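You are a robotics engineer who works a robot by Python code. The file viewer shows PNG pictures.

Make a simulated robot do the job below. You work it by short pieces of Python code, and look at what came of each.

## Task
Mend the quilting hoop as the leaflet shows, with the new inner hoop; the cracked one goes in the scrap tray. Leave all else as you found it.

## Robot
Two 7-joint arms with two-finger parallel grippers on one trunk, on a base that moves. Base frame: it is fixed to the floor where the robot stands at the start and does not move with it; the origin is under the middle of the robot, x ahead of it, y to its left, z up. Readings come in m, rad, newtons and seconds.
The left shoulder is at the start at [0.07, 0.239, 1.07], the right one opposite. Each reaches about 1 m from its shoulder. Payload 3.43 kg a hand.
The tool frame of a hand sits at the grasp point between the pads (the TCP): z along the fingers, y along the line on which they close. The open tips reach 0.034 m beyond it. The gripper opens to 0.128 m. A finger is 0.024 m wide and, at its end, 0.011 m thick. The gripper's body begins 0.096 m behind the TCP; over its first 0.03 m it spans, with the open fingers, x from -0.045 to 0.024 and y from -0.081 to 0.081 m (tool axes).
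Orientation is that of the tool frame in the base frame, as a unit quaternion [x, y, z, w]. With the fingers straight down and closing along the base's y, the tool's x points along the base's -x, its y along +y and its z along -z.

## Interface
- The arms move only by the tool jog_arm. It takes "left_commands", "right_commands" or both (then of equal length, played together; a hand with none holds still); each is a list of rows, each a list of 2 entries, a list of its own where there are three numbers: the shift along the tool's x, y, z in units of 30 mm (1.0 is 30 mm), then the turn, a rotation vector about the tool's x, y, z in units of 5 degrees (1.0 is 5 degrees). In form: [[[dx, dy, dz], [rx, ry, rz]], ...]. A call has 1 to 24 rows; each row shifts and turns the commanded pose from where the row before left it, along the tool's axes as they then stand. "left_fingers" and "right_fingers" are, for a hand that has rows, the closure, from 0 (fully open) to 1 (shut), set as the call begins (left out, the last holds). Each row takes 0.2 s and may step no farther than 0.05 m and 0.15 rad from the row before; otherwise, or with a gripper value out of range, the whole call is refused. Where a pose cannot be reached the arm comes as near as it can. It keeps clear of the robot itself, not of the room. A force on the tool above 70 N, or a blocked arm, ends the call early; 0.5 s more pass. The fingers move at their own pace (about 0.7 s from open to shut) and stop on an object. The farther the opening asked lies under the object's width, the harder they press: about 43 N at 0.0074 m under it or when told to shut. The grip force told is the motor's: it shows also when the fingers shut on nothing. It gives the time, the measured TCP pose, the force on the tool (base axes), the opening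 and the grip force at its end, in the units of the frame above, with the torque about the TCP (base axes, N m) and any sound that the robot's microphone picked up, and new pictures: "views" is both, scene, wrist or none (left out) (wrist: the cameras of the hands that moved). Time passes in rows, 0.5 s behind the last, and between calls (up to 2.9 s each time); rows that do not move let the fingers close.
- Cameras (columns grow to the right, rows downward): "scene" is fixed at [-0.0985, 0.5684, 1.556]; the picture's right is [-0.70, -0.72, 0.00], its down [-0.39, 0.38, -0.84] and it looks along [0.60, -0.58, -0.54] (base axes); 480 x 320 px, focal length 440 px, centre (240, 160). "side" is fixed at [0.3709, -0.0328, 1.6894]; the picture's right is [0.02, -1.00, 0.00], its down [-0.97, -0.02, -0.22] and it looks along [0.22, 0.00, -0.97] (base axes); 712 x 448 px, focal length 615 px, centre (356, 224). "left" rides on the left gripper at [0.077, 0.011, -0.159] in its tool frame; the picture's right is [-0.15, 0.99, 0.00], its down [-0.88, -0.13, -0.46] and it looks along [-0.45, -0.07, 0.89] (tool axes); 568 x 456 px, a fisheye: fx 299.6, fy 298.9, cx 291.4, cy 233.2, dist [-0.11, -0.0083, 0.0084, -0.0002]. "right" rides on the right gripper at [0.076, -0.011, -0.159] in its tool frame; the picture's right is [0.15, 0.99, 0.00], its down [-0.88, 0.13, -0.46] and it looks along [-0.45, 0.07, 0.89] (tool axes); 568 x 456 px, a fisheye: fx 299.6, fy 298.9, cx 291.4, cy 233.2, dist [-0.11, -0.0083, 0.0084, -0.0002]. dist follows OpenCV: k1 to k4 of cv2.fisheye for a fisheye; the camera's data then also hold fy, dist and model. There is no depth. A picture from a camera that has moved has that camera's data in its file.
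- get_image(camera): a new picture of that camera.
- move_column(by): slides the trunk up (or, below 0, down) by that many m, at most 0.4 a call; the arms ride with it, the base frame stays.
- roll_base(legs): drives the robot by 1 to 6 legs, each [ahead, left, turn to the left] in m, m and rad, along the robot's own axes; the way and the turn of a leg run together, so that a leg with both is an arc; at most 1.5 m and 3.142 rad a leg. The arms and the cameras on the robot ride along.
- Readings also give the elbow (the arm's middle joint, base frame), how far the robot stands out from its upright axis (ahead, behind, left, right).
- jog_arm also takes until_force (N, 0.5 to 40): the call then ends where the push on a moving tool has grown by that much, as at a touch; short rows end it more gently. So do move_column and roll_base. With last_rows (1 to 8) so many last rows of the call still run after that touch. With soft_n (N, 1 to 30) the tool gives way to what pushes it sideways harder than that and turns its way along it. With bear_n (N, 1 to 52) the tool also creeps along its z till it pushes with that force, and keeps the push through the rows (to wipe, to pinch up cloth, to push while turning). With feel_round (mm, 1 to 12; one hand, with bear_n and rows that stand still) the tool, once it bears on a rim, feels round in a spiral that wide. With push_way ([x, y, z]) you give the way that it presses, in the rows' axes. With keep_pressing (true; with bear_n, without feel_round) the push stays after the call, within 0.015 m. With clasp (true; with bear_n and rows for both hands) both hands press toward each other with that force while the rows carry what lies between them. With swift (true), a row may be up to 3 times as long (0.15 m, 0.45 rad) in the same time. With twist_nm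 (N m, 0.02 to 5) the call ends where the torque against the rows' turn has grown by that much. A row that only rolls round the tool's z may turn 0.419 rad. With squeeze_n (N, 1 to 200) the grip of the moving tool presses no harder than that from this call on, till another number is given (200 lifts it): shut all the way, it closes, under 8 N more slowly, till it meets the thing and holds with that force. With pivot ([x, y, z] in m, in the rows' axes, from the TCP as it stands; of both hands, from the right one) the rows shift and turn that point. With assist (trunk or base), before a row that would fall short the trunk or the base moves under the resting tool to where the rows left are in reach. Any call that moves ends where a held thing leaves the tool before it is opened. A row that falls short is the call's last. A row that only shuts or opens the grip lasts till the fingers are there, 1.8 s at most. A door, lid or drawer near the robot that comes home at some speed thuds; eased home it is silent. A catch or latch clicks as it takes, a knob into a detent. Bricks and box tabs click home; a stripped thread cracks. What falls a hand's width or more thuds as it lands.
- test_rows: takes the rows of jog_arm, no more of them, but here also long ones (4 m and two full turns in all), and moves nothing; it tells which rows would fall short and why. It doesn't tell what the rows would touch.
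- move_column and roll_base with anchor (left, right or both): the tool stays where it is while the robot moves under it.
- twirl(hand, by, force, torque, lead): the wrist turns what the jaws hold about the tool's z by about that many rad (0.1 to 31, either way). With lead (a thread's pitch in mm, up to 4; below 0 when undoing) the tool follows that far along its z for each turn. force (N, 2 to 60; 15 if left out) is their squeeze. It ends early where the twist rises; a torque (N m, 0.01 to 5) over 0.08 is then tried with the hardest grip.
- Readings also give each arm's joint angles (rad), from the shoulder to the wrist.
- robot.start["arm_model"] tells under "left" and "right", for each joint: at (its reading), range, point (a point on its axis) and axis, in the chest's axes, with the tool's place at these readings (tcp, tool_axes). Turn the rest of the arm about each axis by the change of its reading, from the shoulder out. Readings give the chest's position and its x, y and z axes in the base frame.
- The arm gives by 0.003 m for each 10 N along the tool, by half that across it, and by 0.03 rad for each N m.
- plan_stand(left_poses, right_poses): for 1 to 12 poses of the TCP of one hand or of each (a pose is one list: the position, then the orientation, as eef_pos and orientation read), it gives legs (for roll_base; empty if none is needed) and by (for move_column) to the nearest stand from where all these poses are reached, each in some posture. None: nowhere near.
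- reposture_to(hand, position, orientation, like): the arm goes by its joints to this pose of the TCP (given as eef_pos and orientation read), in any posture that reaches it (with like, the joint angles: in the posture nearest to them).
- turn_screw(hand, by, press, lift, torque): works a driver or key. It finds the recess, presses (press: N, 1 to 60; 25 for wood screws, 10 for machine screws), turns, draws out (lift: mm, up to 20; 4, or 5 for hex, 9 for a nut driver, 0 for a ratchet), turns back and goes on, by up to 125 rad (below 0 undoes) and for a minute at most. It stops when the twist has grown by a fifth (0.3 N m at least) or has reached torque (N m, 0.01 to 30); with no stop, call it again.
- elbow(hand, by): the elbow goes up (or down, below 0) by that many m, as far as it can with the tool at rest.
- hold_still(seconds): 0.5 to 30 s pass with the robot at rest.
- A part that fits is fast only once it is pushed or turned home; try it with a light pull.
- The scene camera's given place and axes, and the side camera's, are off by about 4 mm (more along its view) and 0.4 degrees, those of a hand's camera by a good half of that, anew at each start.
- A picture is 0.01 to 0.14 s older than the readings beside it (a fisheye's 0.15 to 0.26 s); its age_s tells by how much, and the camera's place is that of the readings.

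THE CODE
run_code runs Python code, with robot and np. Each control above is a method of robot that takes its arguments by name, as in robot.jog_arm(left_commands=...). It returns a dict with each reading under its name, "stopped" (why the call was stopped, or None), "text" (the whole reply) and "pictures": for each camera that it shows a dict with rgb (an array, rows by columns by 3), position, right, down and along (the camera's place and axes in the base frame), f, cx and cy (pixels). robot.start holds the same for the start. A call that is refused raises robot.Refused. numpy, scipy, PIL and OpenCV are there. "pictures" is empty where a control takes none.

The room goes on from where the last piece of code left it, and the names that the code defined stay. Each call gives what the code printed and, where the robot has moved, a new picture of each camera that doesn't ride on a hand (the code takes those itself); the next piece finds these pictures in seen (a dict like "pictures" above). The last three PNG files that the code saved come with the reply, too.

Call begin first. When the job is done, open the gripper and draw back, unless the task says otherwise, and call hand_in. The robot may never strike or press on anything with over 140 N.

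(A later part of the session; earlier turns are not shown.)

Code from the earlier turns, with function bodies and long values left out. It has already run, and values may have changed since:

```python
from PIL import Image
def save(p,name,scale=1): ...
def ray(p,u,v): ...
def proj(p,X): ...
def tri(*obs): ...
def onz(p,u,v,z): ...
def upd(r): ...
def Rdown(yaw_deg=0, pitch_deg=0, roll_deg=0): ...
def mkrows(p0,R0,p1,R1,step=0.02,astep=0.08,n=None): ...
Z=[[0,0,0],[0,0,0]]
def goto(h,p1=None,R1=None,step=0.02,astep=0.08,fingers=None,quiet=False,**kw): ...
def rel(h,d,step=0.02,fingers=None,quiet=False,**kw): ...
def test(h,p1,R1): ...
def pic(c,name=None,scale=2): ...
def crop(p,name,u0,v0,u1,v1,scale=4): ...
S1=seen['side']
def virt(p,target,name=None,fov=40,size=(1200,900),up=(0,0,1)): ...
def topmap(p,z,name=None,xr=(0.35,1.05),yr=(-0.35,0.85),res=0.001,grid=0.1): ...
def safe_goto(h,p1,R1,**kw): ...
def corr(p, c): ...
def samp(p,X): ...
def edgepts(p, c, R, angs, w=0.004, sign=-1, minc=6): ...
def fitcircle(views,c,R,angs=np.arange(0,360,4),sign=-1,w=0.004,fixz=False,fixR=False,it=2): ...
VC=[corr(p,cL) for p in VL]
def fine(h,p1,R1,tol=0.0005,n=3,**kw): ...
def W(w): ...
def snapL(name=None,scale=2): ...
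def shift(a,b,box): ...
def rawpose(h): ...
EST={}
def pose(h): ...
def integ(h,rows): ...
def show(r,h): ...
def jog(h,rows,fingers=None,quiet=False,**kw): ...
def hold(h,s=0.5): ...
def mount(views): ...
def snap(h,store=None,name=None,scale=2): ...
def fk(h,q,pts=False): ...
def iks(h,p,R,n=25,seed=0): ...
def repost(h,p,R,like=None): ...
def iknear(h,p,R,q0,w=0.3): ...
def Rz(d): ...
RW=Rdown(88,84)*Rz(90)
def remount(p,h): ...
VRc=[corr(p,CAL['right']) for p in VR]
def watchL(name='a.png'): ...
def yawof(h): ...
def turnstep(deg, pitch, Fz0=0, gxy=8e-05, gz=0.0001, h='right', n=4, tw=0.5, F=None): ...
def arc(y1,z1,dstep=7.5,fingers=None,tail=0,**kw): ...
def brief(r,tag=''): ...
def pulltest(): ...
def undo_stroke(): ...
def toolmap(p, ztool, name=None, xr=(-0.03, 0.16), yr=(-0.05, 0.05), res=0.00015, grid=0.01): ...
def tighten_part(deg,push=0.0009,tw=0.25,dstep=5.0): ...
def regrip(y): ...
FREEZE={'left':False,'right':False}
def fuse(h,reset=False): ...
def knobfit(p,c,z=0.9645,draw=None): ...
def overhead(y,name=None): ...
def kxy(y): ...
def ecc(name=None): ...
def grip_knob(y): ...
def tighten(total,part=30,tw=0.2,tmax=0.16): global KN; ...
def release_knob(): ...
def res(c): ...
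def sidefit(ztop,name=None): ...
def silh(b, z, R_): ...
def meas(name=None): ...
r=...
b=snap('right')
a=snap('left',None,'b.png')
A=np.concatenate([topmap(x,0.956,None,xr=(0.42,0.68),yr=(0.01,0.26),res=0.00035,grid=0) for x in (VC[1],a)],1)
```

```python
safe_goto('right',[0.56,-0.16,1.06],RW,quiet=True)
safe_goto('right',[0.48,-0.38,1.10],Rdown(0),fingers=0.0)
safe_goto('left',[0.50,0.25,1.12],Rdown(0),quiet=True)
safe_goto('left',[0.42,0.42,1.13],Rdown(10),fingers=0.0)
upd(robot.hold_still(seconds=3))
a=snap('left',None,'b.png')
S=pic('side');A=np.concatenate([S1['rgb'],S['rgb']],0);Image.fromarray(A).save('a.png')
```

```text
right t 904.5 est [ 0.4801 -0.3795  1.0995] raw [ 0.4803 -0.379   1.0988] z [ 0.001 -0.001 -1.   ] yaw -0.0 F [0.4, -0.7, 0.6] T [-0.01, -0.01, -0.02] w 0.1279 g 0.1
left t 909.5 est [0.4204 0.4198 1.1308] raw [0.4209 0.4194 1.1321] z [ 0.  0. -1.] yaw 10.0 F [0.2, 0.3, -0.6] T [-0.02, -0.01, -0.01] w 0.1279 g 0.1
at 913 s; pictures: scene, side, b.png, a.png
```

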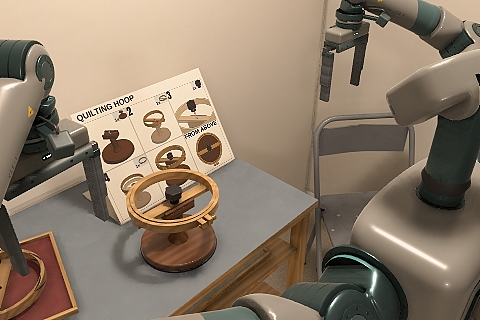

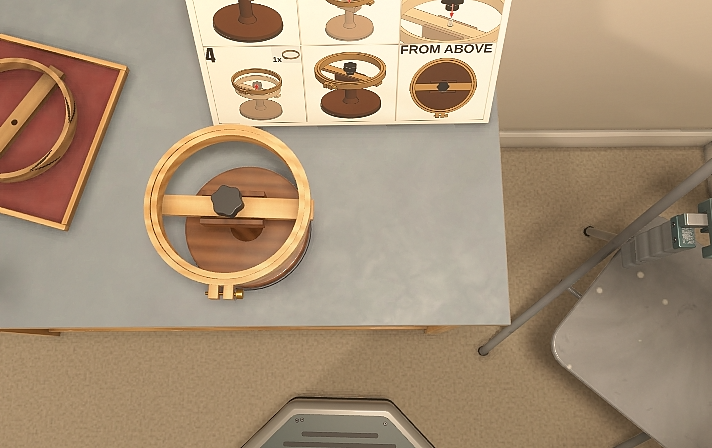

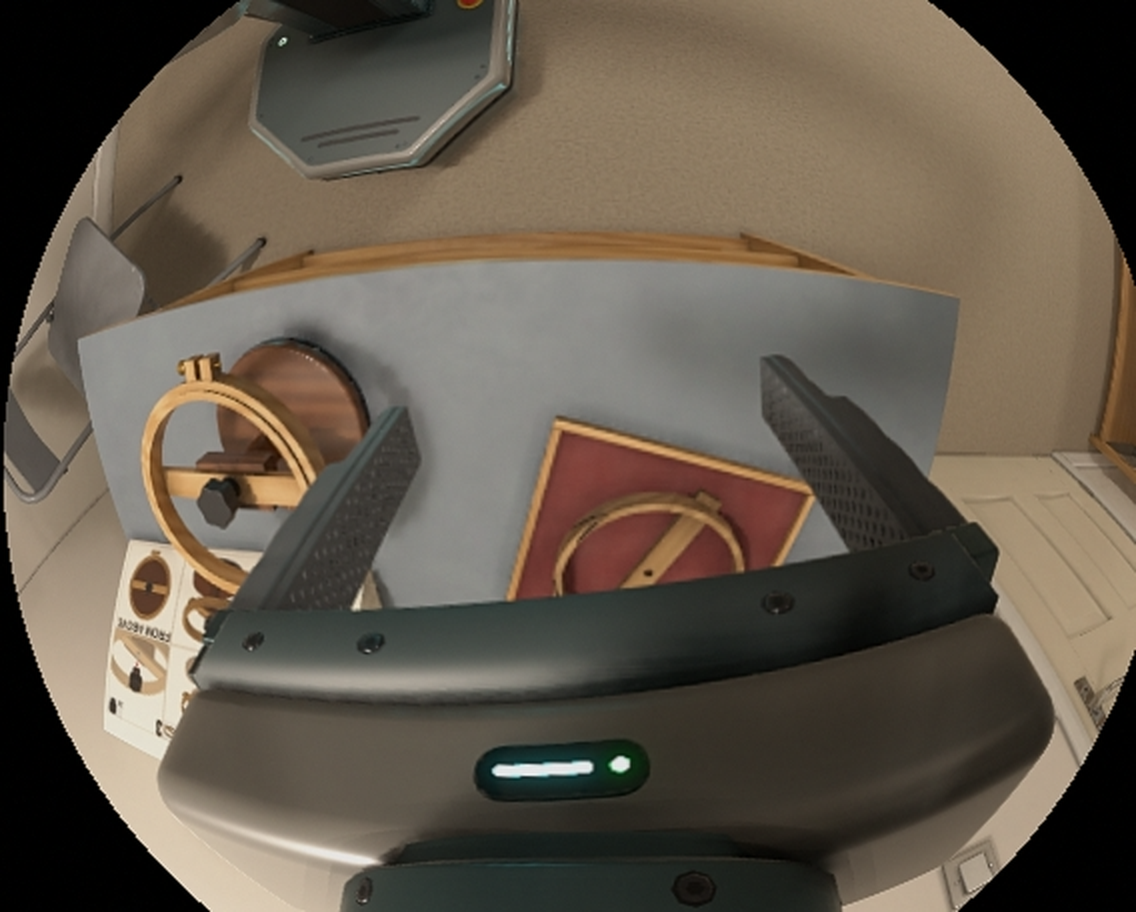

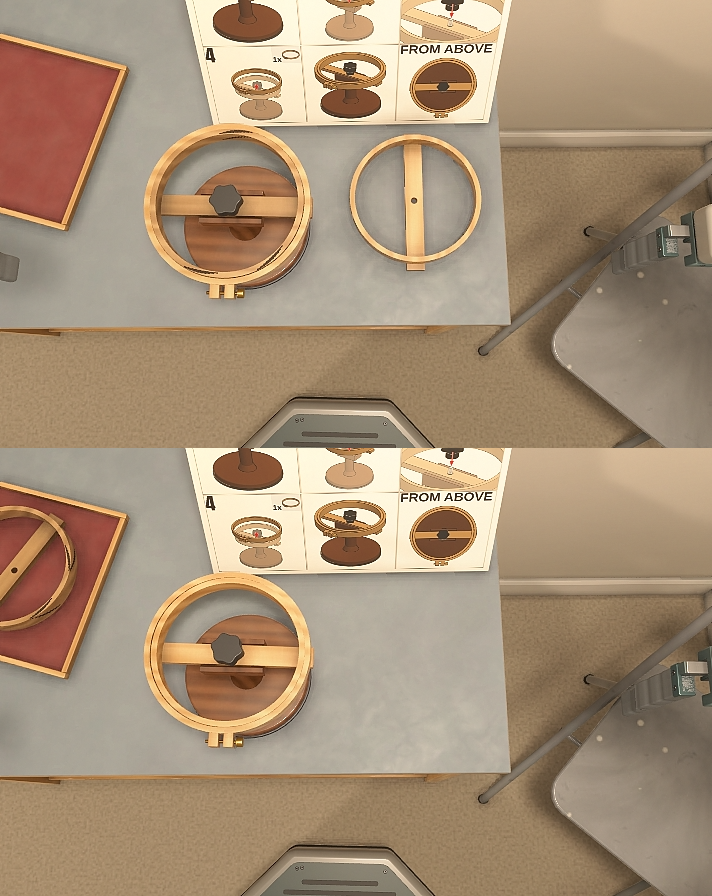

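Request:
hand_in()

```text
Handed in.
```

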